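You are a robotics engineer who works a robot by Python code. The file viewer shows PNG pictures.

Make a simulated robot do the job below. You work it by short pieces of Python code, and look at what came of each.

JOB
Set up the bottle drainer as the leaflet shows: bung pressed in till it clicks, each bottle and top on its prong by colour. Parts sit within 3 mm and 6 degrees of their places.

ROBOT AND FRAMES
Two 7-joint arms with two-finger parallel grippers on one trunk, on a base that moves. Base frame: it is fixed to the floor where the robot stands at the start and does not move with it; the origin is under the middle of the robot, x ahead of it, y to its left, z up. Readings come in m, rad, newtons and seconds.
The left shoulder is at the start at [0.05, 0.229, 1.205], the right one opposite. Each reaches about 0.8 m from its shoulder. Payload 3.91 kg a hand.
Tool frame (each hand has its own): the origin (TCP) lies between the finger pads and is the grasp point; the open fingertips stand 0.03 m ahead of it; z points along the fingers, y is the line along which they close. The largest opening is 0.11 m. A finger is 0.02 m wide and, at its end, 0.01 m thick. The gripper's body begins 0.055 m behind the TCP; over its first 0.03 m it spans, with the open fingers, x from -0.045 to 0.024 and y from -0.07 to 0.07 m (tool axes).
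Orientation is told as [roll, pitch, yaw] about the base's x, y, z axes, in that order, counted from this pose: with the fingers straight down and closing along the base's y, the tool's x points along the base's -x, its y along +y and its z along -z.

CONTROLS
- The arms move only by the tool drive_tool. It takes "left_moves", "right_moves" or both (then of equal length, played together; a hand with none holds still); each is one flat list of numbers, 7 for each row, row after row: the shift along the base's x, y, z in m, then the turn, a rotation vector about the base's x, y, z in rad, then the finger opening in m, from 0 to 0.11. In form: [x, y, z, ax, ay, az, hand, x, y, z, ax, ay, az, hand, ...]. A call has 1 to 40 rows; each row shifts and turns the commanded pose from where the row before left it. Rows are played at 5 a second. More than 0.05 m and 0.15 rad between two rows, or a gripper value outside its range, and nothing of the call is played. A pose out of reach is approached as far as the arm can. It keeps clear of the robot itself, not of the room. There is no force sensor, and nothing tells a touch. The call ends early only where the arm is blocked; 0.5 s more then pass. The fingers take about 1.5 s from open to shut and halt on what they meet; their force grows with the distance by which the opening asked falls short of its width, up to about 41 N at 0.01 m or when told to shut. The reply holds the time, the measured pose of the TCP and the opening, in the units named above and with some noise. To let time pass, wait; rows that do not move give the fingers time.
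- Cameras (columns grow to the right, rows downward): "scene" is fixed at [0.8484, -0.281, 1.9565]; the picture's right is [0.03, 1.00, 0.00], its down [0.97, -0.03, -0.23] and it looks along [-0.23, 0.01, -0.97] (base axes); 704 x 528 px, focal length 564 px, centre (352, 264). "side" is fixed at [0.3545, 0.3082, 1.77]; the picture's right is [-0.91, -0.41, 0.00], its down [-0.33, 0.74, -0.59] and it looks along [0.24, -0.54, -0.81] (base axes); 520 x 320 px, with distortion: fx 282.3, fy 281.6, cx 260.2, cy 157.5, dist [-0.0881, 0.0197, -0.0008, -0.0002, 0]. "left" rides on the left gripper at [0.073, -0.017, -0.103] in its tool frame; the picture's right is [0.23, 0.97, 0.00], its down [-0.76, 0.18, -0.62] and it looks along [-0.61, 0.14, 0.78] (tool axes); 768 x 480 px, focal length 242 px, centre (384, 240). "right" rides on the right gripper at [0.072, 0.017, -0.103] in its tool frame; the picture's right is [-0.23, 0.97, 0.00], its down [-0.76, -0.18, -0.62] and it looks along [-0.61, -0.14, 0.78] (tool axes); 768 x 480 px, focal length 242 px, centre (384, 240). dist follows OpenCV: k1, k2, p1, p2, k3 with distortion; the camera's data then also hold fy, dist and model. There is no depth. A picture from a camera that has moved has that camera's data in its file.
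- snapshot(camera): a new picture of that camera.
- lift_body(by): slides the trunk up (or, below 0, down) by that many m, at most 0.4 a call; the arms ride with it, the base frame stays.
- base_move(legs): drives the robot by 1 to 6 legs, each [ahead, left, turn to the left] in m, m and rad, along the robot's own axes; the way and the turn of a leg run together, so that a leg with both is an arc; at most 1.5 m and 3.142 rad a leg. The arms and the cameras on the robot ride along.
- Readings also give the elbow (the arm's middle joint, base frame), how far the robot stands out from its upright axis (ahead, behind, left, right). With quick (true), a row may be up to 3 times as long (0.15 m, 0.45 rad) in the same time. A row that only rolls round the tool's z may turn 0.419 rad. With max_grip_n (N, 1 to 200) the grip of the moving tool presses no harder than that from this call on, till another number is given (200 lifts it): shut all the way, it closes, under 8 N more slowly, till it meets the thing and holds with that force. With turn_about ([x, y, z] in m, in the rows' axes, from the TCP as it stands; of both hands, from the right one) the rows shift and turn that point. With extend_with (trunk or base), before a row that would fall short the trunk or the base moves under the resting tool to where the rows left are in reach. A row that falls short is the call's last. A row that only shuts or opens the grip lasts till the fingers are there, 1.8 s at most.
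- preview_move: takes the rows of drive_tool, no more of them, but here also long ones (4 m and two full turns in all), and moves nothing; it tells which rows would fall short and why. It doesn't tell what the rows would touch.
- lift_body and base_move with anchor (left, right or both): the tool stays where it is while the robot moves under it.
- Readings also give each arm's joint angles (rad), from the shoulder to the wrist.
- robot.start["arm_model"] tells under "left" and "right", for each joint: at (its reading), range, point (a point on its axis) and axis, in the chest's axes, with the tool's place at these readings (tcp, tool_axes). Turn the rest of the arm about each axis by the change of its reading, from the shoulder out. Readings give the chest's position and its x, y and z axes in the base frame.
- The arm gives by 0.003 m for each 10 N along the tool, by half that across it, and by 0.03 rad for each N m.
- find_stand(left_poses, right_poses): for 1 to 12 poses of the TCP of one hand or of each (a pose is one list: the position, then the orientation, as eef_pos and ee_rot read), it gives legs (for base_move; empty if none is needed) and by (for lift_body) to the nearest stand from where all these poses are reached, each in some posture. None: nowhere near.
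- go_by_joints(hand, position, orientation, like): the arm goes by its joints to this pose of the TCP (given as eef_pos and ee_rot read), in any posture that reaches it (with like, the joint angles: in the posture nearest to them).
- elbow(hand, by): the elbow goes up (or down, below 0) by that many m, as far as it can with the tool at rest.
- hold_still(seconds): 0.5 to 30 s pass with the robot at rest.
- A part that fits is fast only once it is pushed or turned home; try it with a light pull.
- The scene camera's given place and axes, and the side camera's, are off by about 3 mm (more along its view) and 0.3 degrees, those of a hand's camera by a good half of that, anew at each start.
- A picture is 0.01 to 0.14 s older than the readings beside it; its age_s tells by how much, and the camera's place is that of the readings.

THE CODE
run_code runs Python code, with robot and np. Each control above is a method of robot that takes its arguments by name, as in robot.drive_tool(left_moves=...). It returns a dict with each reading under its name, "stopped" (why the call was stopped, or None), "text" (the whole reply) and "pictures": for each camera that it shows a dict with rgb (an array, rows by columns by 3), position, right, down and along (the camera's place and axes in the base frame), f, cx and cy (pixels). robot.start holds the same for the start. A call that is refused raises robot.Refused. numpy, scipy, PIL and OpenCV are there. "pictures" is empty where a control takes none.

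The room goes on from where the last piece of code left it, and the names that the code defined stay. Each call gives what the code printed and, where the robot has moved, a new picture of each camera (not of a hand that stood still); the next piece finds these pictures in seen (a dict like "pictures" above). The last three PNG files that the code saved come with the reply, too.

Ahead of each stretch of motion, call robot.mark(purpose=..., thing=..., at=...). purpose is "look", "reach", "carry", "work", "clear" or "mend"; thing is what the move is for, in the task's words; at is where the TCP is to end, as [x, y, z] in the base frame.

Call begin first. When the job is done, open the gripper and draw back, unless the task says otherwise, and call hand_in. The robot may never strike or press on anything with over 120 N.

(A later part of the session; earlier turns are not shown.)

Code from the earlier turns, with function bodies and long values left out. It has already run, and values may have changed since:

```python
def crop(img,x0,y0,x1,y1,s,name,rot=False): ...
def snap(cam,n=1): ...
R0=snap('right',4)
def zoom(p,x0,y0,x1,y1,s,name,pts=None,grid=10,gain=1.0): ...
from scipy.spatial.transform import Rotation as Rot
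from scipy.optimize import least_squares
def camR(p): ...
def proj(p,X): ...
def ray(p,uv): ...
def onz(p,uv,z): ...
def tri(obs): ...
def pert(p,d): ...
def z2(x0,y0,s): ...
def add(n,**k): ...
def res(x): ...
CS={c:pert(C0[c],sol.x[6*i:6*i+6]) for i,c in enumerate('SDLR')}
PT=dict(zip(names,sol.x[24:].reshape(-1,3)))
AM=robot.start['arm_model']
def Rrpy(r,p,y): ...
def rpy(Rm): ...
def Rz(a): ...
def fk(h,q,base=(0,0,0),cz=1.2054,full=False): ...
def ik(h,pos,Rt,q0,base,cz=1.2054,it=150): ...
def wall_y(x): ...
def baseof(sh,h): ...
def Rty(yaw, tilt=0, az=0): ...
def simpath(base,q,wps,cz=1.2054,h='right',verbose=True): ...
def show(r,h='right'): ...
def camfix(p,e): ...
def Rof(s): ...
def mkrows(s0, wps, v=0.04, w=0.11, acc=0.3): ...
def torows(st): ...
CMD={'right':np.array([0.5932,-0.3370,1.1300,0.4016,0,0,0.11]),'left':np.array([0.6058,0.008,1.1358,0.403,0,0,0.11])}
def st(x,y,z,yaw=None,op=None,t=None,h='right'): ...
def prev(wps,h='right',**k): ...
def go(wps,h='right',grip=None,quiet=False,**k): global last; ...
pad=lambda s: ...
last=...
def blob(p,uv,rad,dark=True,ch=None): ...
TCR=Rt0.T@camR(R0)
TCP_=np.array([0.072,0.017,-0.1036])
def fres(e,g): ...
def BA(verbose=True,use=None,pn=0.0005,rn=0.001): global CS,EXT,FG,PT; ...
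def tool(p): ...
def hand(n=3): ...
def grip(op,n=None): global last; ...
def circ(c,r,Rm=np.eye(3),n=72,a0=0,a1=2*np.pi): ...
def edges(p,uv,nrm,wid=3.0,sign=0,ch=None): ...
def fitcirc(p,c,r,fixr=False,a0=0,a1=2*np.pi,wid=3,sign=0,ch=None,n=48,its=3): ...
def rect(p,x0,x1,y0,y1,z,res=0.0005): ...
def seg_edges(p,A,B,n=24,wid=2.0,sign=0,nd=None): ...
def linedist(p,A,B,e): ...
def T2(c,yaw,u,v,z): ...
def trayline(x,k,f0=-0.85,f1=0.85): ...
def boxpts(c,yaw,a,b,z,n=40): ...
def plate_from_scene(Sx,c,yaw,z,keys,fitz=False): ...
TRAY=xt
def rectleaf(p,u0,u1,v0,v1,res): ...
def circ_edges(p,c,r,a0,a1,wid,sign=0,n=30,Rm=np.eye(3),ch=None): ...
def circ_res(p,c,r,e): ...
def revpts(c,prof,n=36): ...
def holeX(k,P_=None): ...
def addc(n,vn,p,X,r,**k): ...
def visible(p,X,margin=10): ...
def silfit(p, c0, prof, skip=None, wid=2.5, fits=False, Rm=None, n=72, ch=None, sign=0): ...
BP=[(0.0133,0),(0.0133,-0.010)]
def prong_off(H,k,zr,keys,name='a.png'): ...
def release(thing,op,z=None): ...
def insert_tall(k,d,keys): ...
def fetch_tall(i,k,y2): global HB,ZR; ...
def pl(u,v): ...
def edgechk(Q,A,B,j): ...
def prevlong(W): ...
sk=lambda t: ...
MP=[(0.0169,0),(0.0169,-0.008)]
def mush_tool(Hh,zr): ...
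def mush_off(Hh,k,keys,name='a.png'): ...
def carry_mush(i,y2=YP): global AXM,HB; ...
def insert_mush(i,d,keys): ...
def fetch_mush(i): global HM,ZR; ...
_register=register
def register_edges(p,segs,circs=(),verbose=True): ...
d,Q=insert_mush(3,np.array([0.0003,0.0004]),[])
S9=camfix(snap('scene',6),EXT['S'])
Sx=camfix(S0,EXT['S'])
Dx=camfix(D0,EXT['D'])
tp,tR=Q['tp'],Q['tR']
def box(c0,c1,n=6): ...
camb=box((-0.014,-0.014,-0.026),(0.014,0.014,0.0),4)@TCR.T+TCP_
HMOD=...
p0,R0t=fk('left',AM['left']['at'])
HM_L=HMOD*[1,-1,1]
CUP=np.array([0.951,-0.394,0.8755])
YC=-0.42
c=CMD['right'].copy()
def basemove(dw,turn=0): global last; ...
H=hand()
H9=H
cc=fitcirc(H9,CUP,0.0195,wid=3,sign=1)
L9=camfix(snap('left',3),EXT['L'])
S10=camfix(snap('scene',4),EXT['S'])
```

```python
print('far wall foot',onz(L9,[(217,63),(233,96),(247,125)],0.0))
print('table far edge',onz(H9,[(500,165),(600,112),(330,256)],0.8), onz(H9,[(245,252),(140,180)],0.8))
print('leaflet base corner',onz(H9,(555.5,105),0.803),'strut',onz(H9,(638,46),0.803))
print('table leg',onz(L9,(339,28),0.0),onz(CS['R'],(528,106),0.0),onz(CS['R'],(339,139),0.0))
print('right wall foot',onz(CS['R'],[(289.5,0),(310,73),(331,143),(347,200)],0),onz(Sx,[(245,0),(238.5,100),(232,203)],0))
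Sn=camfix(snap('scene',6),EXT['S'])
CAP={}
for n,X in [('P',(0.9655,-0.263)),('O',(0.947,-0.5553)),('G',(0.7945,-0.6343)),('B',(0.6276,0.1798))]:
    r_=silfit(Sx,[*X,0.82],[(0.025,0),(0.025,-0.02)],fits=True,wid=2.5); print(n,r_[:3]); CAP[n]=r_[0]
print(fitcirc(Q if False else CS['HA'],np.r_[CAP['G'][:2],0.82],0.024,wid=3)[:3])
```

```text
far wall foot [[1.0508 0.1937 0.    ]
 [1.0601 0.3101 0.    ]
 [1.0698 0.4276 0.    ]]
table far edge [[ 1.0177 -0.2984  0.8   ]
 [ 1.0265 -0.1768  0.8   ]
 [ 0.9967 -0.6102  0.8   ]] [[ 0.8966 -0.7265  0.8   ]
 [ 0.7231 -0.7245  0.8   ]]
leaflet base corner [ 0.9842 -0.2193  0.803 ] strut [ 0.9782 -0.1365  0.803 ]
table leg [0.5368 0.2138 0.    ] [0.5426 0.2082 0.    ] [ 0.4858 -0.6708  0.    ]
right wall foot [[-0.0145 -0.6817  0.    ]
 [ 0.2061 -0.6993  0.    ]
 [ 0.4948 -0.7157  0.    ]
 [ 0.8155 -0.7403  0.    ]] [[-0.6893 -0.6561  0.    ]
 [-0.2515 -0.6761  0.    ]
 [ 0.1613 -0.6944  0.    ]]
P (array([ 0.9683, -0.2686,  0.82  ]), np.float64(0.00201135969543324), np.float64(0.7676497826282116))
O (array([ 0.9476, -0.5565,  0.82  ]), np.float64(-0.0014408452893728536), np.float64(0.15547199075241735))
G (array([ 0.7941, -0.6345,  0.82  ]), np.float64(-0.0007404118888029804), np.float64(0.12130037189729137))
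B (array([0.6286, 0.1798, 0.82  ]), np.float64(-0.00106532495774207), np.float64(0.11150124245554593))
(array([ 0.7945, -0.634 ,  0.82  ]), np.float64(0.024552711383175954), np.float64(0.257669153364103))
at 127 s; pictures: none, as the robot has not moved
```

```python
def handpts(op):
    h=op/2
    f=[box((-0.01,s*h,-0.055),(0.01,s*(h+0.014),0.01),4) for s in(-1,1)]+[box((-0.01,s*h,0.01),(0.01,s*(h+0.01),0.0295),3) for s in(-1,1)]
    rails=box((-0.012,-h-0.015,-0.075),(0.012,h+0.015,-0.05),4)
    stalk=np.linspace([0.035,0.008,-0.125],TCP_+[0.005,0,-0.012],5)
    return np.vstack(f+[rails,box((-0.022,-0.057,-0.103),(0.024,0.057,-0.055),7),box((-0.045,-0.015,-0.105),(-0.02,0.015,-0.068),4),camb,stalk]+[circ([0,0,z],0.041,n=20) for z in(-0.105,-0.135,-0.165,-0.195,-0.225)])
LF=np.array([[0.9665,0.2025,1.063],[0.9435,-0.218,1.065],[0.7935,-0.210,0.808],[0.8155,0.210,0.808]])
def d_leaf(X):
    o=LF[2]; ex=LF[3]-LF[2]; lx=np.linalg.norm(ex); ex=ex/lx; ey=LF[1]-LF[2]; ey=ey-ex*(ey@ex); ly=np.linalg.norm(ey); ey/=ly; q=X-o
    a,b,c=q@ex,q@ey,q@np.cross(ex,ey)
    return np.sqrt(np.maximum(0,np.maximum(-a,a-lx))**2+np.maximum(0,np.maximum(-b,b-ly))**2+c**2)-0.003
def d_cyl(X,c,r,z1): 
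    a=np.linalg.norm(X[:,:2]-c[:2],axis=1)-r; b=X[:,2]-z1
    return np.where((a<0)&(b<0),np.maximum(a,b),np.hypot(np.maximum(a,0),np.maximum(b,0)))
def d_box(X,c,yaw,a,b,z1):
    q=(X-[c[0],c[1],0])@Rz(yaw); return np.sqrt(np.maximum(np.abs(q[:,0])-a,0)**2+np.maximum(np.abs(q[:,1])-b,0)**2+np.maximum(X[:,2]-z1,0)**2)
RING=pl(-0.005,-0.0738)
OB={('f%d'%i):(holeX(('f',i)),0.005,0.959) for i in range(4)}; OB.update({('n%d'%i):(holeX(('n',i)),0.017,0.887) for i in range(4)})
OB.update({k:(PT[k].copy(),0.0285,0.971) for k in ['bP','bB','bG','bO']}); OB['brush']=(PT['brushtip'],0.018,0.951); OB['cup']=(CUP,0.022,0.876)
CAP['P']=np.array([0.9665,-0.2633,0.82]); OB.update({'c'+k:(v,0.025,0.821) for k,v in CAP.items()})
def dists(X,ob,skip=()):
    D={'farwall':((1.037+0.062*X[:,1])-X[:,0]).min(),'rwall':(X[:,1]+0.684+0.06*X[:,0]).min(),'leaf':d_leaf(X).min(),'tray':d_box(X,TRAY[:2],TRAY[2],0.105,0.165,0.85).min(),'rack':d_box(X,(0.554,-0.352),-0.168,0.055,0.115,0.824).min()}
    for k,(c,r,z) in ob.items():
        if k not in skip: D[k]=d_cyl(X,c,r,z).min()
    return D
def shoulder(): 
    return np.array(last['chest position'])+np.array(last['chest axes']).T@[0.05,-0.229,0]
def forearm(W,sw,SH):
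    v=W-SH; d=np.linalg.norm(v); u=v/d
    if d>0.61: return None,d
    a=(d*d+0.3106**2-0.3007**2)/(2*d); h=np.sqrt(0.3106**2-a*a); rt=np.cross(u,[0,0,1.]); rt/=np.linalg.norm(rt); up=np.cross(rt,u)
    return SH+u*a+h*(np.cos(sw)*up+np.sin(sw)*rt),d
def clear(s,ob,skip=(),sw=1.5,extra=None,SH=None):
    Rm=Rof(s); X=handpts(s[6])
    if extra is not None: X=np.vstack([X,extra])
    D=dists(X@Rm.T+s[:3],ob,skip); W=s[:3]-0.19*Rm[:,2]; E,d=forearm(W,sw,shoulder() if SH is None else SH)
    if E is not None:
        for k,v in dists(np.linspace(W,E,20),ob).items(): D['arm-'+k]=v-0.038
    return D,d,E
def worst(D,n=3): return ' '.join('%s %.3f'%(k,v) for k,v in sorted(D.items(),key=lambda a:a[1])[:n])
def tl_(yaw,t): return t*np.array([np.sin(yaw),-np.cos(yaw)])   # wrist leans toward the camera's side by t
def search(c,z,ob,skip,op0,SH=None,sws=(1.5,),yaws=np.arange(-2.0,-0.1,0.1)):
    out=[]
    for yaw in yaws:
        for t in np.arange(-0.4,0.55,0.1):
            for off in (0,0.005,0.01):
              for sw in sws:
                ey=Rz(yaw)@[0,1,0]; tv=tl_(yaw,t); s=np.r_[c[:2],z,yaw,tv,op0+2*off]; s[:3]-=ey*off*np.sign(ey[0]); s[:3]-=0.018*Rof(s)[:,2]
                D,d,E=clear(s,ob,skip,sw,SH=SH)
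                if d<0.597:
                    az=np.arctan2(*((s[:3]-0.19*Rof(s)[:,2]-E)[[1,0]]))
                    if yaw-az<-0.25: out.append((min(D.values()),round(yaw,2),round(t,2),off,sw,round(d,3),worst(D)))
    out.sort(reverse=True); return out
print('shoulder',shoulder())
for yaw in (-0.2,-0.42,-0.6):
    D,d,E=clear(np.r_[CUP[:2],0.888,yaw,0,0,0.06],OB,('cup',)); print('cup',yaw,round(d,3),worst(D),E)
ob2=dict(OB); ob2['cup']=(RING,0.022,0.925)
ob3={k:v for k,v in ob2.items() if k[0]!='b'}; ob3.update({'B%d'%i:(holeX(('f',i)),0.0285,1.02) for i in range(4)}); ob3['brush']=(RING,0.006,1.003)
for k in 'PO':
    print(k,'before the bottles'); [print('  ',o) for o in search(CAP[k],0.815,ob2,('c'+k,),0.062)[:4]]
    print(k,'behind the bottles'); [print('  ',o) for o in search(CAP[k],0.815,ob3,('c'+k,),0.062,sws=(0,0.7,1.5))[:2]]
```

```text
shoulder [ 0.4112 -0.2783  1.2038]
cup -0.2 0.566 farwall 0.015 arm-farwall 0.024 f2 0.029 [ 0.6639 -0.4499  1.1477]
cup -0.42 0.566 farwall 0.014 arm-farwall 0.024 tray 0.031 [ 0.6639 -0.4499  1.1477]
cup -0.6 0.566 farwall 0.013 arm-farwall 0.024 tray 0.025 [ 0.6639 -0.4499  1.1477]
P before the bottles
   (np.float64(0.007597743603836517), np.float64(-0.7), np.float64(-0.0), 0.01, 1.5, np.float64(0.578), 'leaf 0.008 farwall 0.008 tray 0.017')
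   (np.float64(0.006973062625674223), np.float64(-2.0), np.float64(-0.4), 0.005, 1.5, np.float64(0.556), 'tray 0.007 farwall 0.008 f3 0.028')
   (np.float64(0.00618384576513531), np.float64(-0.8), np.float64(-0.0), 0.01, 1.5, np.float64(0.577), 'farwall 0.006 leaf 0.013 tray 0.013')
   (np.float64(0.005979959217849995), np.float64(-0.6), np.float64(-0.0), 0, 1.5, np.float64(0.584), 'farwall 0.006 leaf 0.007 arm-farwall 0.016')
P behind the bottles
   (np.float64(0.007597743603836517), np.float64(-0.7), np.float64(-0.0), 0.01, 0.7, np.float64(0.578), 'leaf 0.008 arm-B3 0.008 farwall 0.008')
   (np.float64(0.007597743603836517), np.float64(-0.7), np.float64(-0.0), 0.01, 0, np.float64(0.578), 'leaf 0.008 farwall 0.008 arm-B3 0.013')
O before the bottles
   (np.float64(0.01857781330944212), np.float64(-0.7), np.float64(0.3), 0, 1.5, np.float64(0.577), 'bO 0.019 f1 0.019 farwall 0.020')
   (np.float64(0.016188714805228002), np.float64(-0.8), np.float64(0.3), 0, 1.5, np.float64(0.578), 'tray 0.016 farwall 0.017 f1 0.018')
   (np.float64(0.01591988806708006), np.float64(-0.8), np.float64(0.3), 0.005, 1.5, np.float64(0.577), 'tray 0.016 farwall 0.018 bO 0.018')
   (np.float64(0.014985537316466613), np.float64(-0.7), np.float64(0.3), 0.005, 1.5, np.float64(0.576), 'bO 0.015 f0 0.018 tray 0.019')
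O behind the bottles
   (np.float64(-0.005618583010530441), np.float64(-1.5), np.float64(0.3), 0.01, 0, np.float64(0.597), 'arm-B0 -0.006 tray 0.000 arm-B1 0.000')
   (np.float64(-0.006474246255331183), np.float64(-1.4), np.float64(0.3), 0.005, 0, np.float64(0.596), 'arm-B0 -0.006 tray 0.000 arm-B1 0.001')
at 127 s; pictures: none, as the robot has not moved
```

```python
robot.mark(purpose='reach',thing='cup',at=[0.951,-0.394,0.888])
w=[(st(0.951,-0.394,1.0,YC,0.06,t=(0,0)),0.03,0.8),(st(0.951,-0.394,0.93,YC,0.06,t=(0,0)),0,0.6)]
def chk(w,ob,skip=(),extra=None,**k):
    s=mkrows(CMD['right'],w,**k); M={};dm=0
    for q in s:
        D,d,E=clear(q,ob,skip,extra=extra); dm=max(dm,d)
        for a,v in D.items(): M[a]=min(M.get(a,9),v)
    print('  path',len(s)-1,'rows, dmax %.3f,'%dm,worst(M,5)); return min(M.values())
chk(w,OB,('cup',)); go(w)
H=hand(); cc=fitcirc(H,CUP,0.0192,wid=3.5,sign=1); print(cc[:3],H['tR'].T@(cc[0]-H['tp']))
zoom(H,320,120,450,240,8,'a.png',pts=cc[3],gain=1.4)
```

```text
path 8 rows, dmax 0.558, farwall 0.014 arm-farwall 0.024 f1 0.037 f2 0.047 tray 0.058
t 128.7 stopped None pos [0.9503, -0.3935, 0.9287] rot [-0.001, 0.004, -0.423] w 0.0602
  q [1.15, 1.051, -1.136, 0.96, -1.773, 1.51, -2.445] elbow [0.6594, -0.4533, 1.1452] base [0.2791, -0.0861, 0.406] chest [0.2756, -0.0871, 1.2038]
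  err mm [-0.7  0.5 -1.3] rot err mrad [ 0.724  4.059 -2.998]
  cam-tcp [ 0.9508 -0.3947  0.9292] err mm [-0.1665 -0.6698 -0.7871] rot [ 2.0587  3.3262 -5.1621]
(array([ 0.9513, -0.3948,  0.8755]), np.float64(0.01926514831990001), np.float64(0.13988937693759987)) [-0.0007  0.      0.0537]
at 129 s; pictures: scene, right, side, a.png
```

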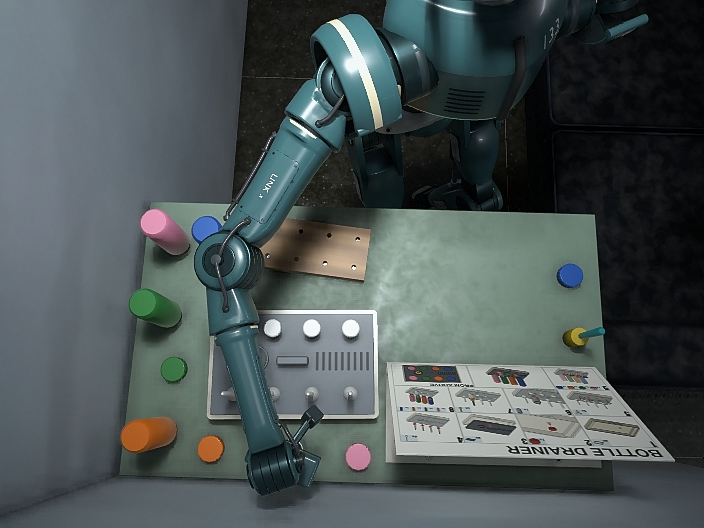

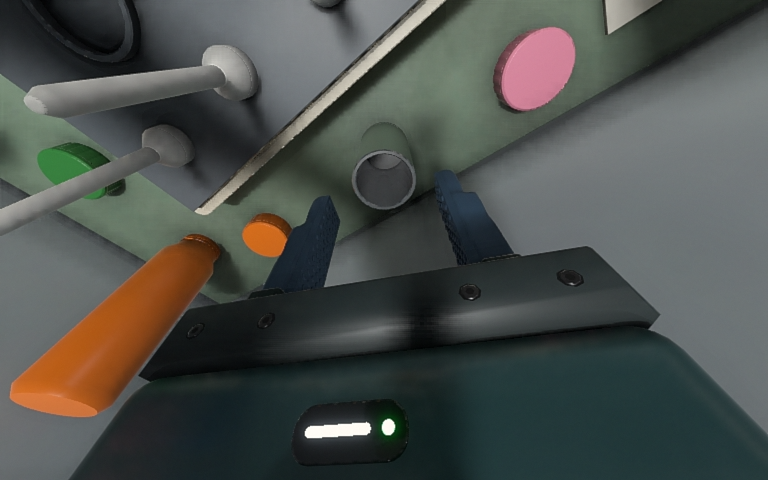

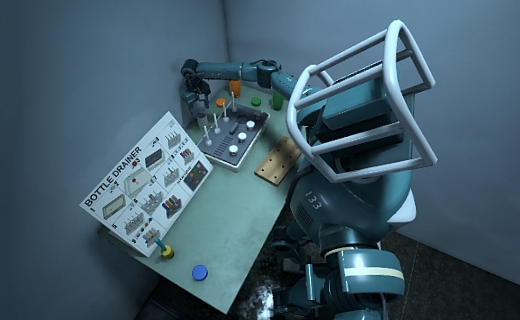

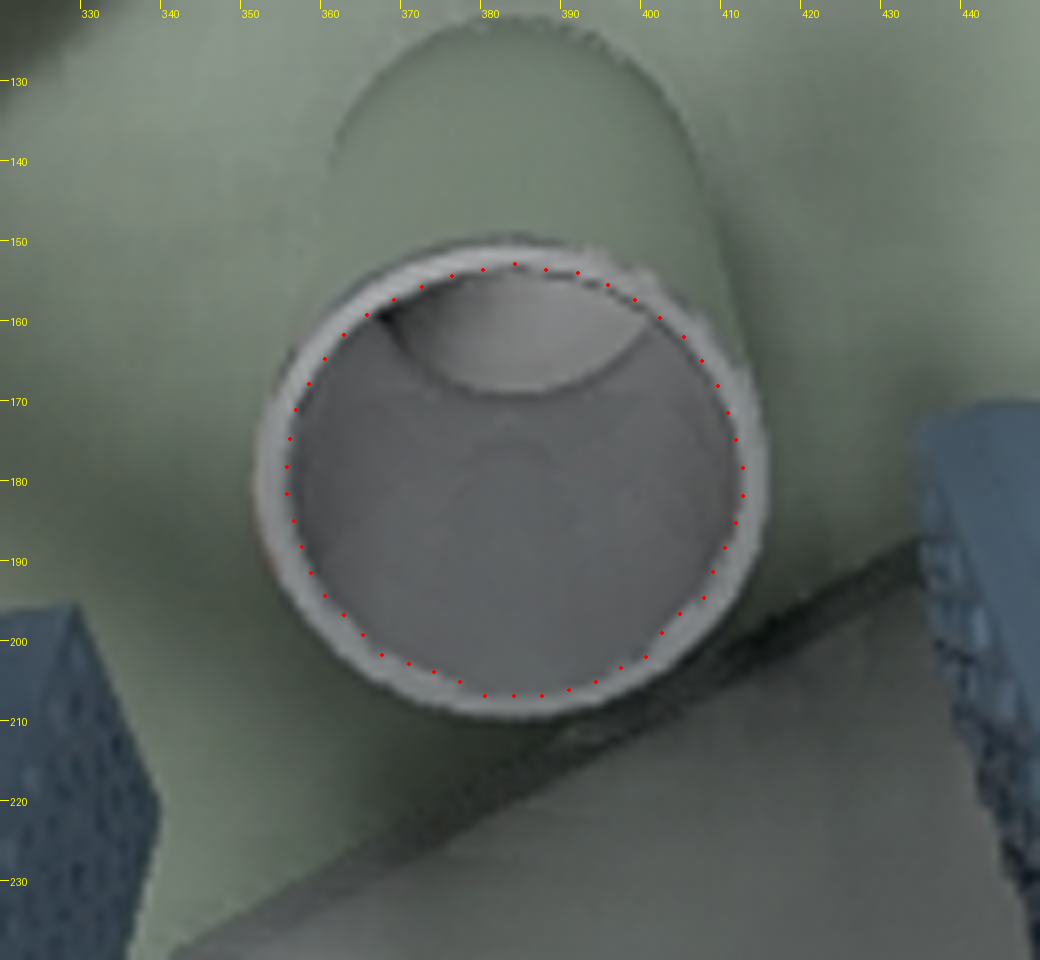

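```python
HC0=H
go([(st(0.9513,-0.394,0.886,op=0.056),0,0.4)])
grip(0.0,25)
HC=hand(); ZC=0.5*(HC['tp'][2]+0.8852)-0.8755
cc=fitcirc(HC,[0.9513,-0.3945,HC['tp'][2]-ZC],0.0192,wid=3.5,sign=1); tl=HC['tR'].T@(cc[0]-HC['tp']); print(cc[:3],tl)
g=RING-Rof(CMD['right'])@[tl[0],tl[1],0]
ex=np.vstack([circ([0,0,z],0.022,n=16) for z in (0.03,0.06,0.085)])
w=[(st(0.9513,-0.394,0.95),0.03,0.6),(st(0.94,-0.40,1.075),0.03,1),(st(g[0],g[1],1.075),0.025,1),(st(g[0],g[1],0.947),0,0.6)]
ob=dict(OB); del ob['cup']; chk(w,ob,extra=ex)
robot.mark(purpose='carry',thing='cup',at=[g[0],g[1],0.934])
go(w)
H=hand()
zoom(H,230,20,560,270,4.5,'a.png',pts=proj(H,np.r_[circ(RING+[0,0,0.004],0.0259),circ(H['tp']+H['tR']@[tl[0],tl[1],ZC+0.075],0.0215,n=36)]),gain=1.5)
```

```text
t 129.9 stopped None pos [0.9516, -0.3937, 0.8851] rot [-0.001, 0.004, -0.423] w 0.0563
  q [1.082, 1.005, -1.147, 0.881, -1.768, 1.415, -2.478] elbow [0.6594, -0.4459, 1.1257] base [0.2791, -0.0861, 0.406] chest [0.2756, -0.0871, 1.2038]
  err mm [ 0.3  0.3 -0.9] rot err mrad [ 0.724  4.059 -2.998]
t 131.0 stopped None pos [0.9509, -0.3943, 0.8864] rot [0.0, 0.0, -0.421] w 0.0425
  q [1.082, 1.007, -1.147, 0.888, -1.768, 1.415, -2.477] elbow [0.6606, -0.4472, 1.1272] base [0.2791, -0.0861, 0.406] chest [0.2756, -0.0872, 1.2038]
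  cam-tcp [ 0.9513 -0.3954  0.8863] err mm [ 0.0397 -1.3621  0.3254] rot [ 1.3331  1.957  -3.7364]
(array([ 0.9512, -0.3952,  0.8761]), np.float64(0.01949253121788261), np.float64(0.15121801147062117)) [0.0002 0.0001 0.0103]
  path 17 rows, dmax 0.567, tray 0.012 farwall 0.014 arm-farwall 0.023 n0 0.029 n1 0.029
t 134.9 stopped None pos [0.7825, -0.4675, 0.9472] rot [0.0, 0.0, -0.421] w 0.0425
  q [1.021, 1.716, -1.309, 1.749, -1.543, 1.279, -2.279] elbow [0.5155, -0.5715, 1.2189] base [0.2791, -0.0861, 0.406] chest [0.2756, -0.0872, 1.2038]
  err mm [ 0.6413 -1.3583  0.2   ] rot err mrad [ 0.  0. -1.]
  cam-tcp [ 0.7813 -0.4653  0.9458] err mm [-0.5484  0.8179 -1.1514] rot [ 1.2259  1.6426 -2.8921]
at 135 s; pictures: scene, right, side, a.png
```

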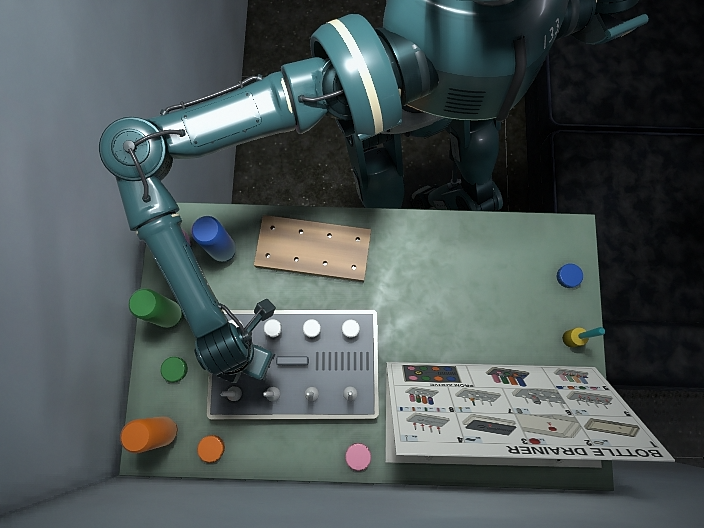

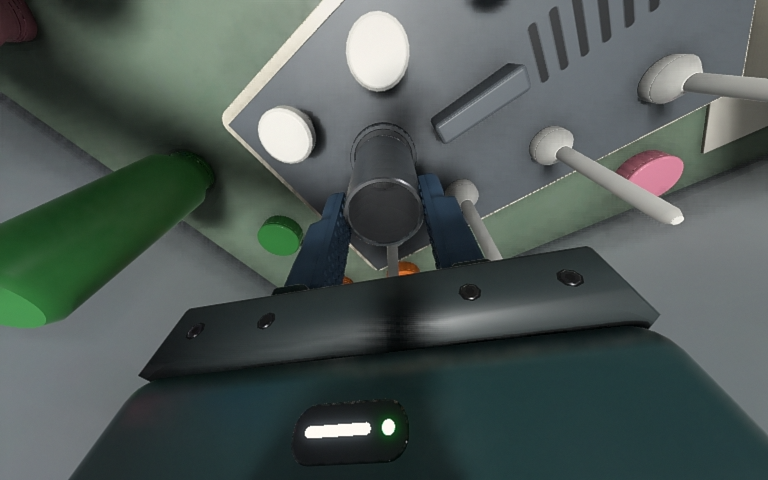

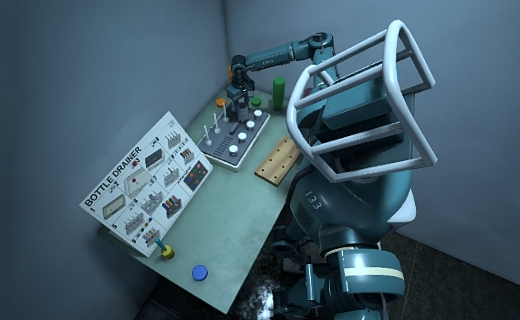

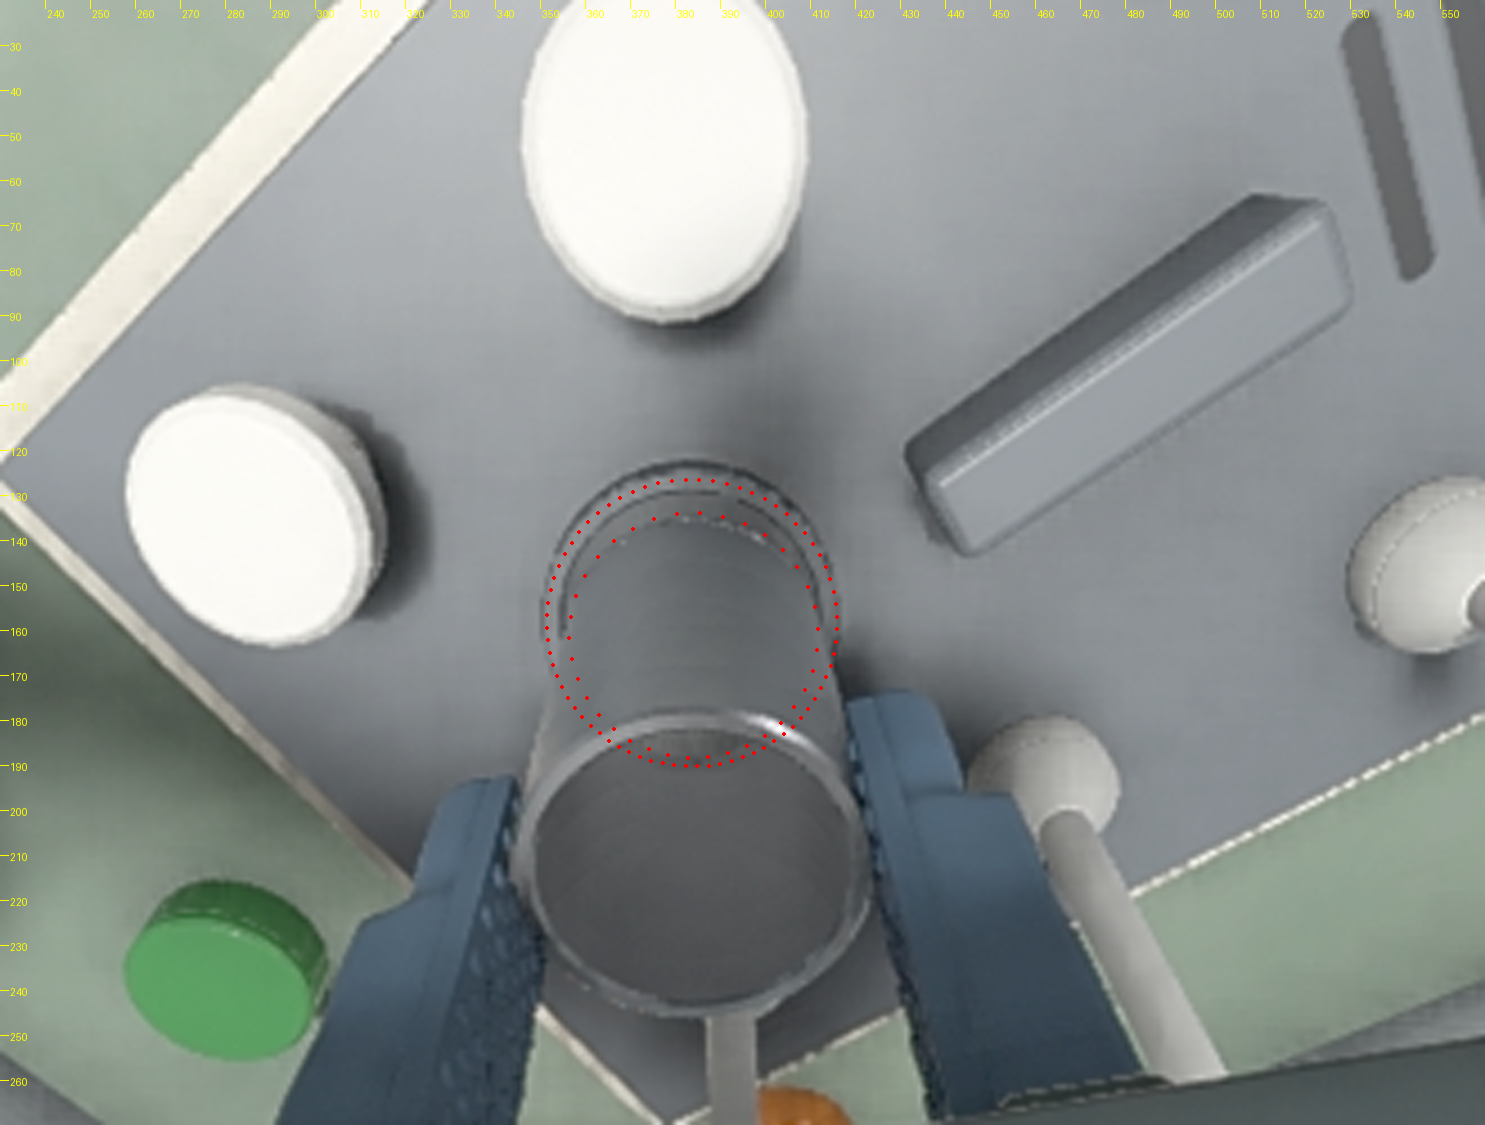

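```python
def register_parts(p,ms=(),bs=(),segs=()):
    q=p
    for it in range(2):
        Xs=[];ob=[]
        for i in ms:
            X=holeX(('n',i))+[0,0,0.035]; c,dr,m_,e=silfit(q,X,MP,wid=4 if it==0 else 2,fits=True); 
            if m_<0.5: Xs.append(X); ob.append(proj(q,c)[0])
        for i,skp in bs:
            X=holeX(('f',i))+[0,0,0.0101]; c,dr,m_,e=silfit(q,X,BP,skip=skp,wid=3 if it==0 else 2)
            if m_<0.5: Xs.append(X); ob.append(proj(q,c)[0])
        E=[seg_edges(q,pl(*A),pl(*B),n=8,wid=3.0 if it==0 else 1.5,sign=sg,nd=nd)[0] for A,B,sg,nd in segs]
        def f(d):
            r=[d[:3]/0.001,d[3:]/0.0015]; pp=pert(p,d)
            if Xs: r.append(((proj(pp,np.array(Xs))-ob)/0.4).ravel())
            r+=[linedist(pp,pl(*A),pl(*B),e)/0.7 for (A,B,_,_),e in zip(segs,E)]
            return np.concatenate(r)
        s=least_squares(f,np.zeros(6),x_scale=0.001,loss='soft_l1'); q=pert(p,s.x)
    dR=Rot.from_rotvec(s.x[3:]).as_matrix(); q['tR']=dR@p['tR']; q['tp']=q['position']+dR@(p['tp']-p['position'])
    print('  reg parts',len(Xs),np.round(s.x*1000,2),'res',np.round(s.fun[6:6+2*len(Xs)]*0.4,2),'med %.2f'%np.median(np.abs(s.fun[6:])),'tcp',q['tp']); return q
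SEGR=[((-0.0928,-0.15),(-0.0928,-0.05),1,(-1,0,0)),((-0.085,-0.1556),(-0.01,-0.1556),1,(0,-1,0))]
Q=register_parts(H,(0,1),[(2,lambda t:10<t<70)],SEGR)
az=np.pi-0.42-0.23
rr=fitcirc(Q,RING+[0,0,0.004],0.0228,a0=az-1.4,a1=az+1.4,wid=1.5,sign=1,fixr=True); print('ring inner',rr[:3],(rr[0]-RING)*1000)
cc=fitcirc(Q,Q['tp']+Q['tR']@[0,0,ZC],0.0193,wid=3,sign=1); tl=Q['tR'].T@(cc[0]-Q['tp']); bot=Q['tp']+Q['tR']@(tl+[0,0,0.075]); print('cup top in tool',tl,'bottom',bot,'ring-bottom',(RING-bot)*1000)
zoom(Q,340,110,430,200,11,'a.png',pts=np.r_[proj(Q,circ(RING+[0,0,0.004],0.0228)),proj(Q,circ(bot,0.0215,n=36))],gain=1.6)
```

```text
reg parts 3 [ 1.6  -0.83  0.43 -0.97  0.47  0.39] res [-0.18  1.22  0.77  0.05 -0.18 -0.39] med 0.13 tcp [ 0.7829 -0.4662  0.9463]
ring inner (array([ 0.7817, -0.466 ,  0.8533]), 0.0228, np.float64(0.2870747318552951)) [-0.0671 -0.0342  4.    ]
cup top in tool [0.0007 0.0003 0.0103] bottom [ 0.7822 -0.4656  0.861 ] ring-bottom [ -0.4287  -0.338  -11.735 ]
at 135 s; pictures: a.png
```

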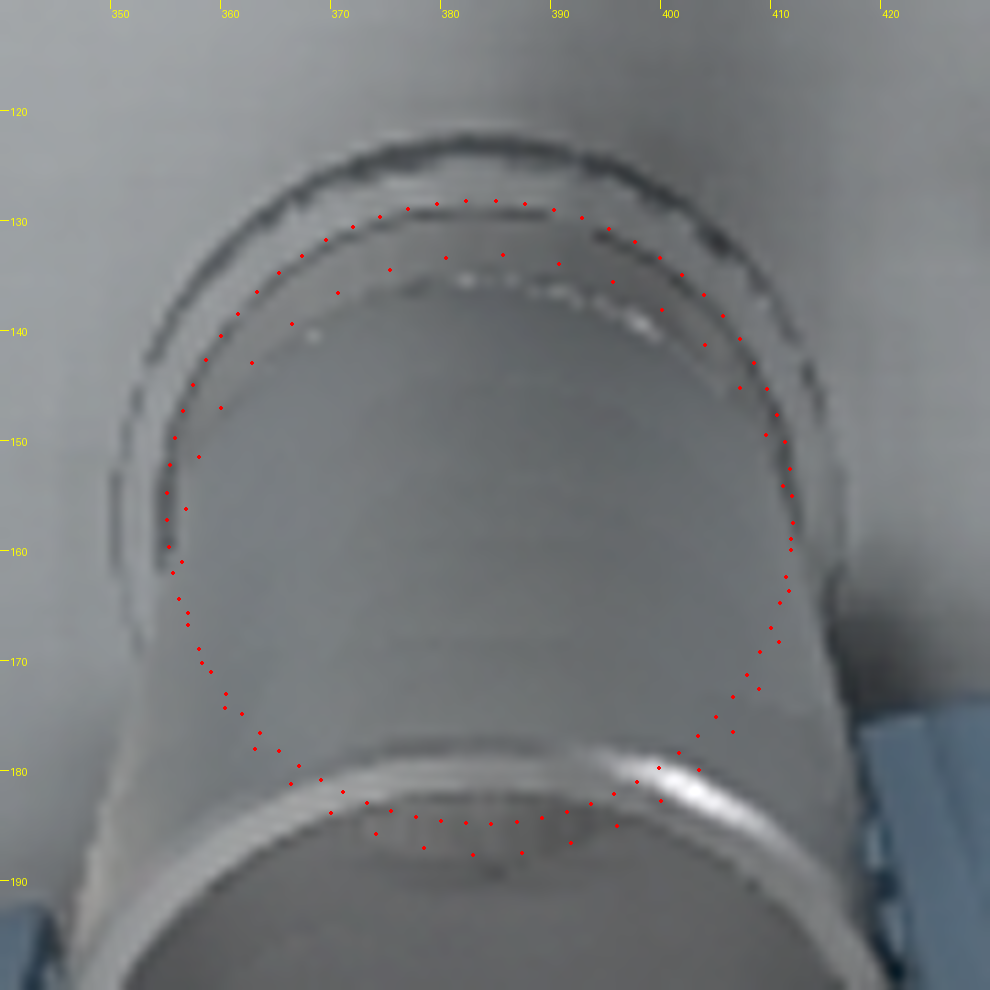

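```python
e0=onz(HC0,(384.5,122.1),0.8005); r_eff=np.linalg.norm(e0[:2]-[0.9513,-0.3948]); print('edge radius',r_eff)
e1=onz(Q,(383.5,135.0),bot[2]); dv=e1[:2]-bot[:2]; r1_=np.linalg.norm(dv); print(r1_)
bot2=bot[:2]+dv/r1_*(r1_-r_eff); d=RING[:2]-bot2; print('offset mm',d*1000)
assert np.linalg.norm(d)<0.002
c=CMD['right'].copy()
go([(st(c[0]+d[0],c[1]+d[1],0.943),0.001,0.1),(st(c[0]+d[0],c[1]+d[1],0.9335),0,0.1)])
H=hand(); Q=register_parts(H,(0,1),[(2,lambda t:10<t<70)],SEGR)
cc=fitcirc(Q,Q['tp']+Q['tR']@[0,0,ZC],0.0193,wid=3,sign=1); print('cup top',cc[:3],(cc[0]-RING)*1000)
zoom(Q,330,110,440,250,8,'a.png',gain=1.6)
```

```text
edge radius 0.020864959626029106
0.02026087293288199
offset mm [-0.9194  0.0143]
t 135.9 stopped None pos [0.7815, -0.4666, 0.9338] rot [0.0, 0.0, -0.421] w 0.0425
  q [1.002, 1.707, -1.326, 1.742, -1.55, 1.243, -2.276] elbow [0.5162, -0.5709, 1.2225] base [0.2791, -0.0861, 0.406] chest [0.2753, -0.087, 1.2038]
  err mm [ 0.5607 -0.4727  0.3   ] rot err mrad [ 0.  0. -1.]
  cam-tcp [ 0.7809 -0.4671  0.9348] err mm [-0.0205 -0.9372  1.2842] rot [ 0.8167 -0.3549 -2.8578]
  reg parts 3 [ 0.97  0.88 -0.25 -0.35  0.93  0.27] res [-0.04  1.16  1.12  0.04 -0.24 -0.42] med 0.22 tcp [ 0.7818 -0.4662  0.9345]
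cup top (array([ 0.7812, -0.4656,  0.9242]), np.float64(0.018959473609288586), np.float64(0.18820085486664917)) [-0.4792  0.3482 74.9303]
at 136 s; pictures: scene, right, side, a.png
```

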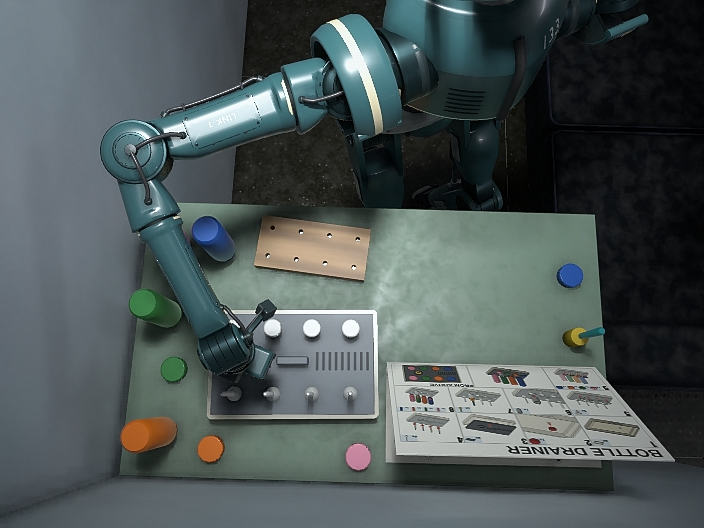

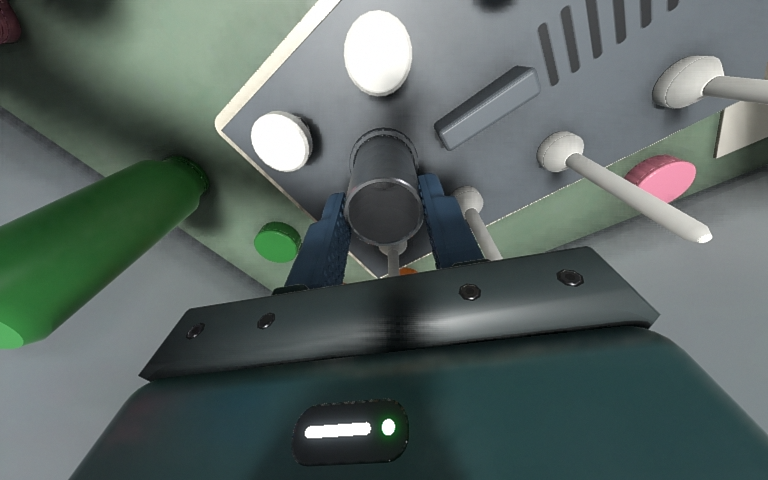

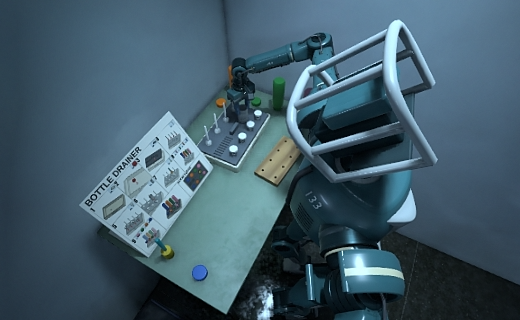

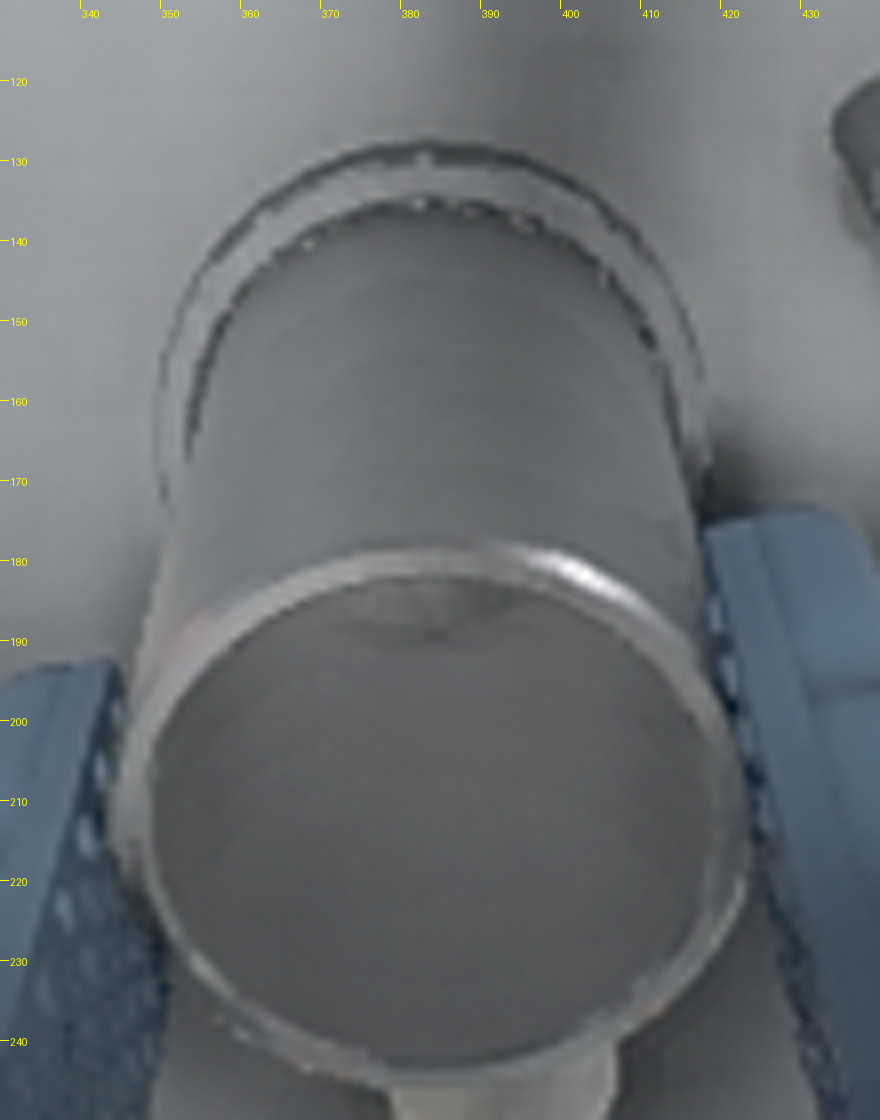

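```python
OB['cup']=(RING,0.022,0.925)
CP=[(0.0242,0),(0.0242,-0.019)]
for n,p in [('HC0',HC0),('H9',H9)]:
    print(n,'P',silfit(p,CAP['P'],CP,fits=True,wid=4)[:3])
print('O',silfit(HC0,CAP['O'],CP,skip=lambda t:t<60 or t>320,fits=True,wid=4)[:3])
e,_=seg_edges(HC0,np.array([1.0135,-0.36,0.8]),np.array([1.021,-0.24,0.8]),wid=4); X=onz(HC0,e,0.8); print('edge',np.polyfit(X[:,1],X[:,0],1),X[[0,-1]])
for z in (0.818,0.82,0.822): print(z,fitcirc(HC0,np.r_[CAP['P'][:2],z],0.023,wid=3,sign=-1)[:3],fitcirc(Sx,np.r_[0.9655,-0.263,z],0.023,wid=2,sign=-1)[:3])
from scipy.optimize import differential_evolution
def gpose(c,x):
    yaw,t,ro,oy,ox=x; tv=tl_(yaw,t)+ro*np.array([np.cos(yaw),np.sin(yaw)])
    s=np.r_[c[:2],0.8145,yaw,tv,0.060+2*abs(oy)]; Rm=Rof(s); s[:3]+=Rm@[ox,oy,-0.020]; return s
def cost(x,c,k):
    s=gpose(c,x); D,d,E=clear(s,OB,('c'+k,)); 
    if E is None: return 1+d
    az=np.arctan2(*((s[:3]-0.19*Rof(s)[:,2]-E)[[1,0]]))
    return -min(D.values())+max(0,d-0.592)*3+max(0,x[0]-az+0.3)*0.1+0.02*abs(x[2])+0.1*abs(x[3])
CAP['P']=np.array([0.9660,-0.2635,0.82])
for rmax in (1e-4,0.12):
    r_=differential_evolution(cost,[(-2.1,0),(-0.45,0.45),(-rmax,rmax),(-0.014,0.014),(-0.003,0.003)],args=(CAP['P'],'P'),maxiter=25,popsize=8,seed=1,tol=1e-3,polish=False)
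    s=gpose(CAP['P'],r_.x); D,d,E=clear(s,OB,('cP',)); print(r_.x,s,d,worst(D,4))
```

```text
HC0 P (array([ 0.9661, -0.2629,  0.82  ]), np.float64(0.0005440890245689234), np.float64(0.5669051667431404))
H9 P (array([ 0.9667, -0.2647,  0.82  ]), np.float64(-0.00013085456560550746), np.float64(0.6133898679661343))
O (array([ 0.9476, -0.5575,  0.82  ]), np.float64(-8.632323609953416e-05), np.float64(0.08834427122710053))
edge [0.0583 1.0366] [[ 1.0162 -0.3601  0.8   ]
 [ 1.0226 -0.2397  0.8   ]]
0.818 (array([ 0.9671, -0.2631,  0.818 ]), np.float64(0.023616421020460777), np.float64(0.5239256950683238)) (array([ 0.9681, -0.2695,  0.818 ]), np.float64(0.020236445660039435), np.float64(1.127044681237423))
0.82 (array([ 0.9663, -0.2639,  0.82  ]), np.float64(0.023366320252872802), np.float64(0.4861879819570841)) (array([ 0.9679, -0.2697,  0.82  ]), np.float64(0.020294216210080394), np.float64(0.9790057155241345))
0.822 (array([ 0.9658, -0.2639,  0.822 ]), np.float64(0.0232974027742444), np.float64(0.5494741446119608)) (array([ 0.9678, -0.2695,  0.822 ]), np.float64(0.02014707752608447), np.float64(1.0537171524045914))
[-0.0582  0.0734  0.     -0.014   0.0002] [ 0.9636 -0.2774  0.8344 -0.0582 -0.0043 -0.0733  0.088 ] 0.5680455677525578 farwall 0.016 leaf 0.016 f3 0.016 arm-leaf 0.024
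[-0.0238  0.1125  0.0681  0.0004 -0.0016] [ 0.9654 -0.2645  0.8345 -0.0238  0.0654 -0.1141  0.0608] 0.5627539432257253 leaf 0.017 f3 0.017 farwall 0.017 arm-leaf 0.023
at 136 s; pictures: none, as the robot has not moved
```

```python
CAP['P']=np.array([0.9663,-0.2637,0.82]); CAP['O']=np.array([0.9476,-0.557,0.82])
gP=gpose(CAP['P'],[-0.05,0.095,0.03,-0.006,-0.001]); print(gP,worst(clear(gP,OB,('cP',))[0],4))
c=CMD['right'].copy(); save=c.copy(); CMD['right'][6]=0.058
best=[]
for x1 in (0.95,0.96):
  for y1 in (-0.30,-0.32):
    for z2_ in (0.86,0.875):
      up=gP.copy(); up[2]=z2_; up[1]-=0.002; hi=gP.copy(); hi[:3]=[x1,y1,1.0]
      w=[(st(c[0],c[1],1.01),0.025,0.8),(np.r_[x1,y1,1.02,gP[3:]],0.02,1),(hi,0.0,0.8),(up,0.01,0.7),(gP,0,0.4)]
      print(x1,y1,z2_,end=''); chk(w,OB,('cP','cup'))
CMD['right']=save
zoom(HC0,480,10,600,125,8,'a.png',pts=proj(HC0,np.r_[circ(CAP['P'],0.0242),circ(CAP['P']-[0,0,0.0195],0.0242)]))
```

```text
[ 0.9651 -0.2702  0.8343 -0.05    0.0252 -0.0964  0.072 ] leaf 0.015 farwall 0.017 f3 0.019 arm-leaf 0.022
0.95 -0.3 0.86  path 17 rows, dmax 0.566, leaf 0.012 farwall 0.016 f3 0.018 arm-leaf 0.020 n0 0.022
0.95 -0.3 0.875  path 18 rows, dmax 0.566, leaf 0.010 farwall 0.016 arm-leaf 0.018 f3 0.018 n0 0.022
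0.95 -0.32 0.86  path 17 rows, dmax 0.566, leaf 0.015 farwall 0.016 f3 0.017 arm-leaf 0.020 n0 0.022
0.95 -0.32 0.875  path 18 rows, dmax 0.566, leaf 0.015 farwall 0.016 f3 0.018 arm-leaf 0.019 n0 0.022
0.96 -0.3 0.86  path 18 rows, dmax 0.566, leaf 0.012 farwall 0.016 f3 0.018 arm-leaf 0.020 n0 0.022
0.96 -0.3 0.875  path 18 rows, dmax 0.566, leaf 0.012 farwall 0.016 f3 0.018 arm-leaf 0.018 n0 0.022
0.96 -0.32 0.86  path 17 rows, dmax 0.566, leaf 0.015 farwall 0.016 f3 0.017 arm-leaf 0.020 n0 0.022
0.96 -0.32 0.875  path 18 rows, dmax 0.566, leaf 0.015 farwall 0.016 f3 0.018 arm-leaf 0.019 n0 0.022
at 136 s; pictures: a.png
```

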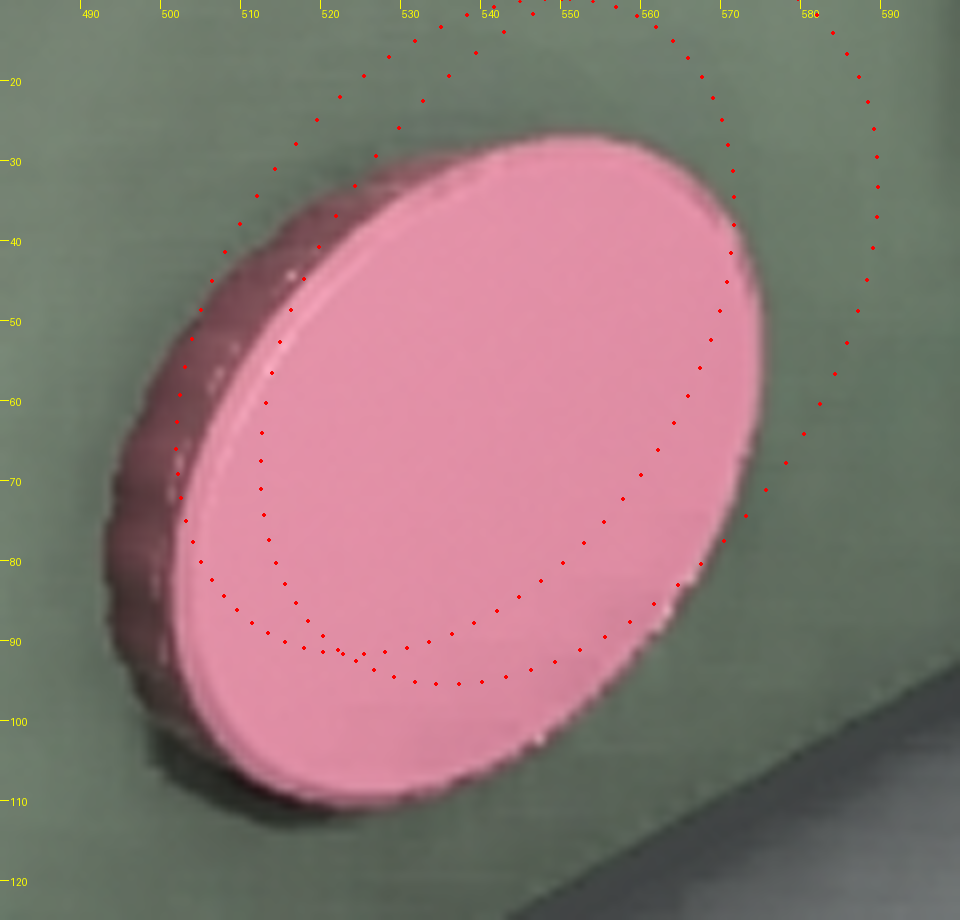

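```python
def capfit(p,uv,r=0.0242,z=0.82,prof=None,skip=None):
    c=onz(p,uv,z); prof=CP if prof is None else prof
    for wid in (6,3): c,dr,m_,e=silfit(p,c,prof,fits=True,wid=wid,skip=skip)
    return c,dr,m_,e
for n,p,uv in [('HC0',HC0,(538,68)),('H9',H9,(513,126)),('S',Sx,(358.3,457))]: print(n,capfit(p,uv)[:3])
r_=capfit(HC0,(538,68)); CAP['P']=r_[0]; OB['cP']=(CAP['P'],0.025,0.821)
zoom(HC0,480,10,600,125,6,'a.png',pts=proj(HC0,np.r_[circ(CAP['P'],0.0242),circ(CAP['P']-[0,0,0.0195],0.0242)]))
zoom(HC0,225,195,315,275,8,'b.png',pts=proj(HC0,np.r_[circ(CAP['O'],0.0242),circ(CAP['O']-[0,0,0.0195],0.0242)]))
for k,rm in (('P',1e-4),('O',1e-4)):
    r_=differential_evolution(cost,[(-2.1,0),(-0.45,0.45),(-rm,rm),(-0.008,0.008),(-0.002,0.002)],args=(CAP[k],k),maxiter=25,popsize=8,seed=1,tol=1e-3,polish=False)
    s=gpose(CAP[k],r_.x); D,d,E=clear(s,OB,('c'+k,)); print(k,r_.x,s,d,worst(D,4))
```

```text
HC0 (array([ 0.9714, -0.2733,  0.82  ]), np.float64(-0.00021158834646988305), np.float64(0.1903126538671458))
H9 (array([ 0.9708, -0.2723,  0.82  ]), np.float64(-0.0001251588599200368), np.float64(0.1448871071235942))
S (array([ 0.972 , -0.2722,  0.82  ]), np.float64(-0.0009116013161287552), np.float64(0.13204629303118054))
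P [-0.1038  0.1936  0.     -0.0073 -0.0002] [ 0.967  -0.2802  0.8342 -0.1038 -0.02   -0.1925  0.0747] 0.551132208365545 leaf 0.016 f3 0.016 arm-leaf 0.020 farwall 0.021
O [-0.7099  0.2765 -0.      0.0018  0.0016] [ 0.9435 -0.5511  0.8333 -0.7099 -0.1802 -0.2097  0.0636] 0.5794110355193013 farwall 0.020 f1 0.020 tray 0.020 bO 0.020
at 136 s; pictures: a.png, b.png
```

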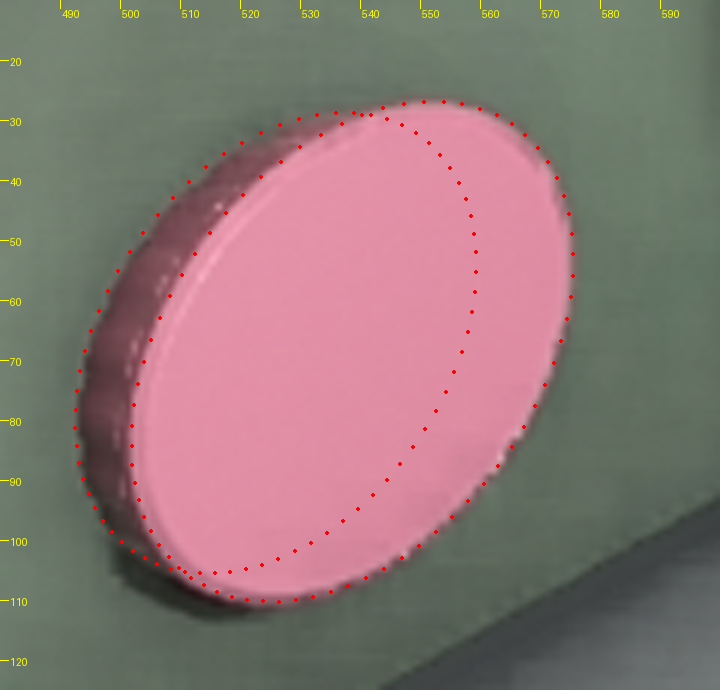

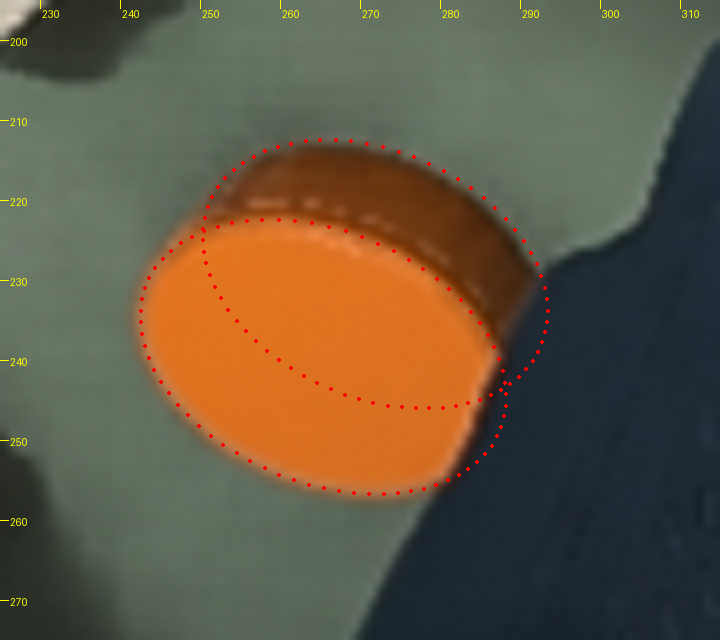

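```python
gP=gpose(CAP['P'],[-0.10,0.18,0.0,-0.004,0.0]); print(gP,worst(clear(gP,OB,('cP',))[0],4))
release('cup',0.058)
c=CMD['right'].copy()
up=gP.copy(); up[2]=0.872; hi=gP.copy(); hi[:3]=[0.968,-0.315,1.0]
wP=[(st(c[0],c[1],1.015),0.025,0.8),(np.r_[0.968,-0.315,1.03,gP[3:]],0.02,1),(hi,0.0,0.8),(up,0,0.7)]
m_=chk(wP+[(gP,0,0.4)],OB,('cP','cup')); prev(wP+[(gP,0,0.4)])
assert m_>0.011
robot.mark(purpose='reach',thing='pink top (picked early: the bottles will wall it in)',at=gP[:3].tolist())
go(wP)
H=hand(); r_=capfit(H,proj(H,CAP['P'])[0]); print(r_[:3])
zoom(H,300,120,480,270,6,'a.png',pts=r_[3],gain=1.3)
```

```text
[ 0.9675 -0.2769  0.8342 -0.1    -0.018  -0.1791  0.068 ] leaf 0.013 arm-leaf 0.017 f3 0.020 farwall 0.020
  path 18 rows, dmax 0.553, leaf 0.012 arm-leaf 0.015 farwall 0.017 f3 0.020 n0 0.024
18 rows: every row is in reach
t 142.4 stopped None pos [0.9671, -0.2765, 0.8713] rot [-0.002, -0.176, -0.103] w 0.0685
  q [1.091, 0.888, -1.229, 1.082, -1.93, 1.264, -2.443] elbow [0.6744, -0.4163, 1.1162] base [0.2791, -0.0861, 0.406] chest [0.2742, -0.0871, 1.2061]
  err mm [-0.3515  0.3983 -0.7   ] rot err mrad [-1.553   4.1789 -3.3541]
  cam-tcp [ 0.9677 -0.2765  0.871 ] err mm [ 0.2327  0.3789 -0.9754] rot [-1.6006  5.537  -6.1892]
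(array([ 0.972 , -0.2715,  0.82  ]), np.float64(2.466227989899575e-05), np.float64(0.14272405738495308))
at 142 s; pictures: scene, right, side, a.png
```

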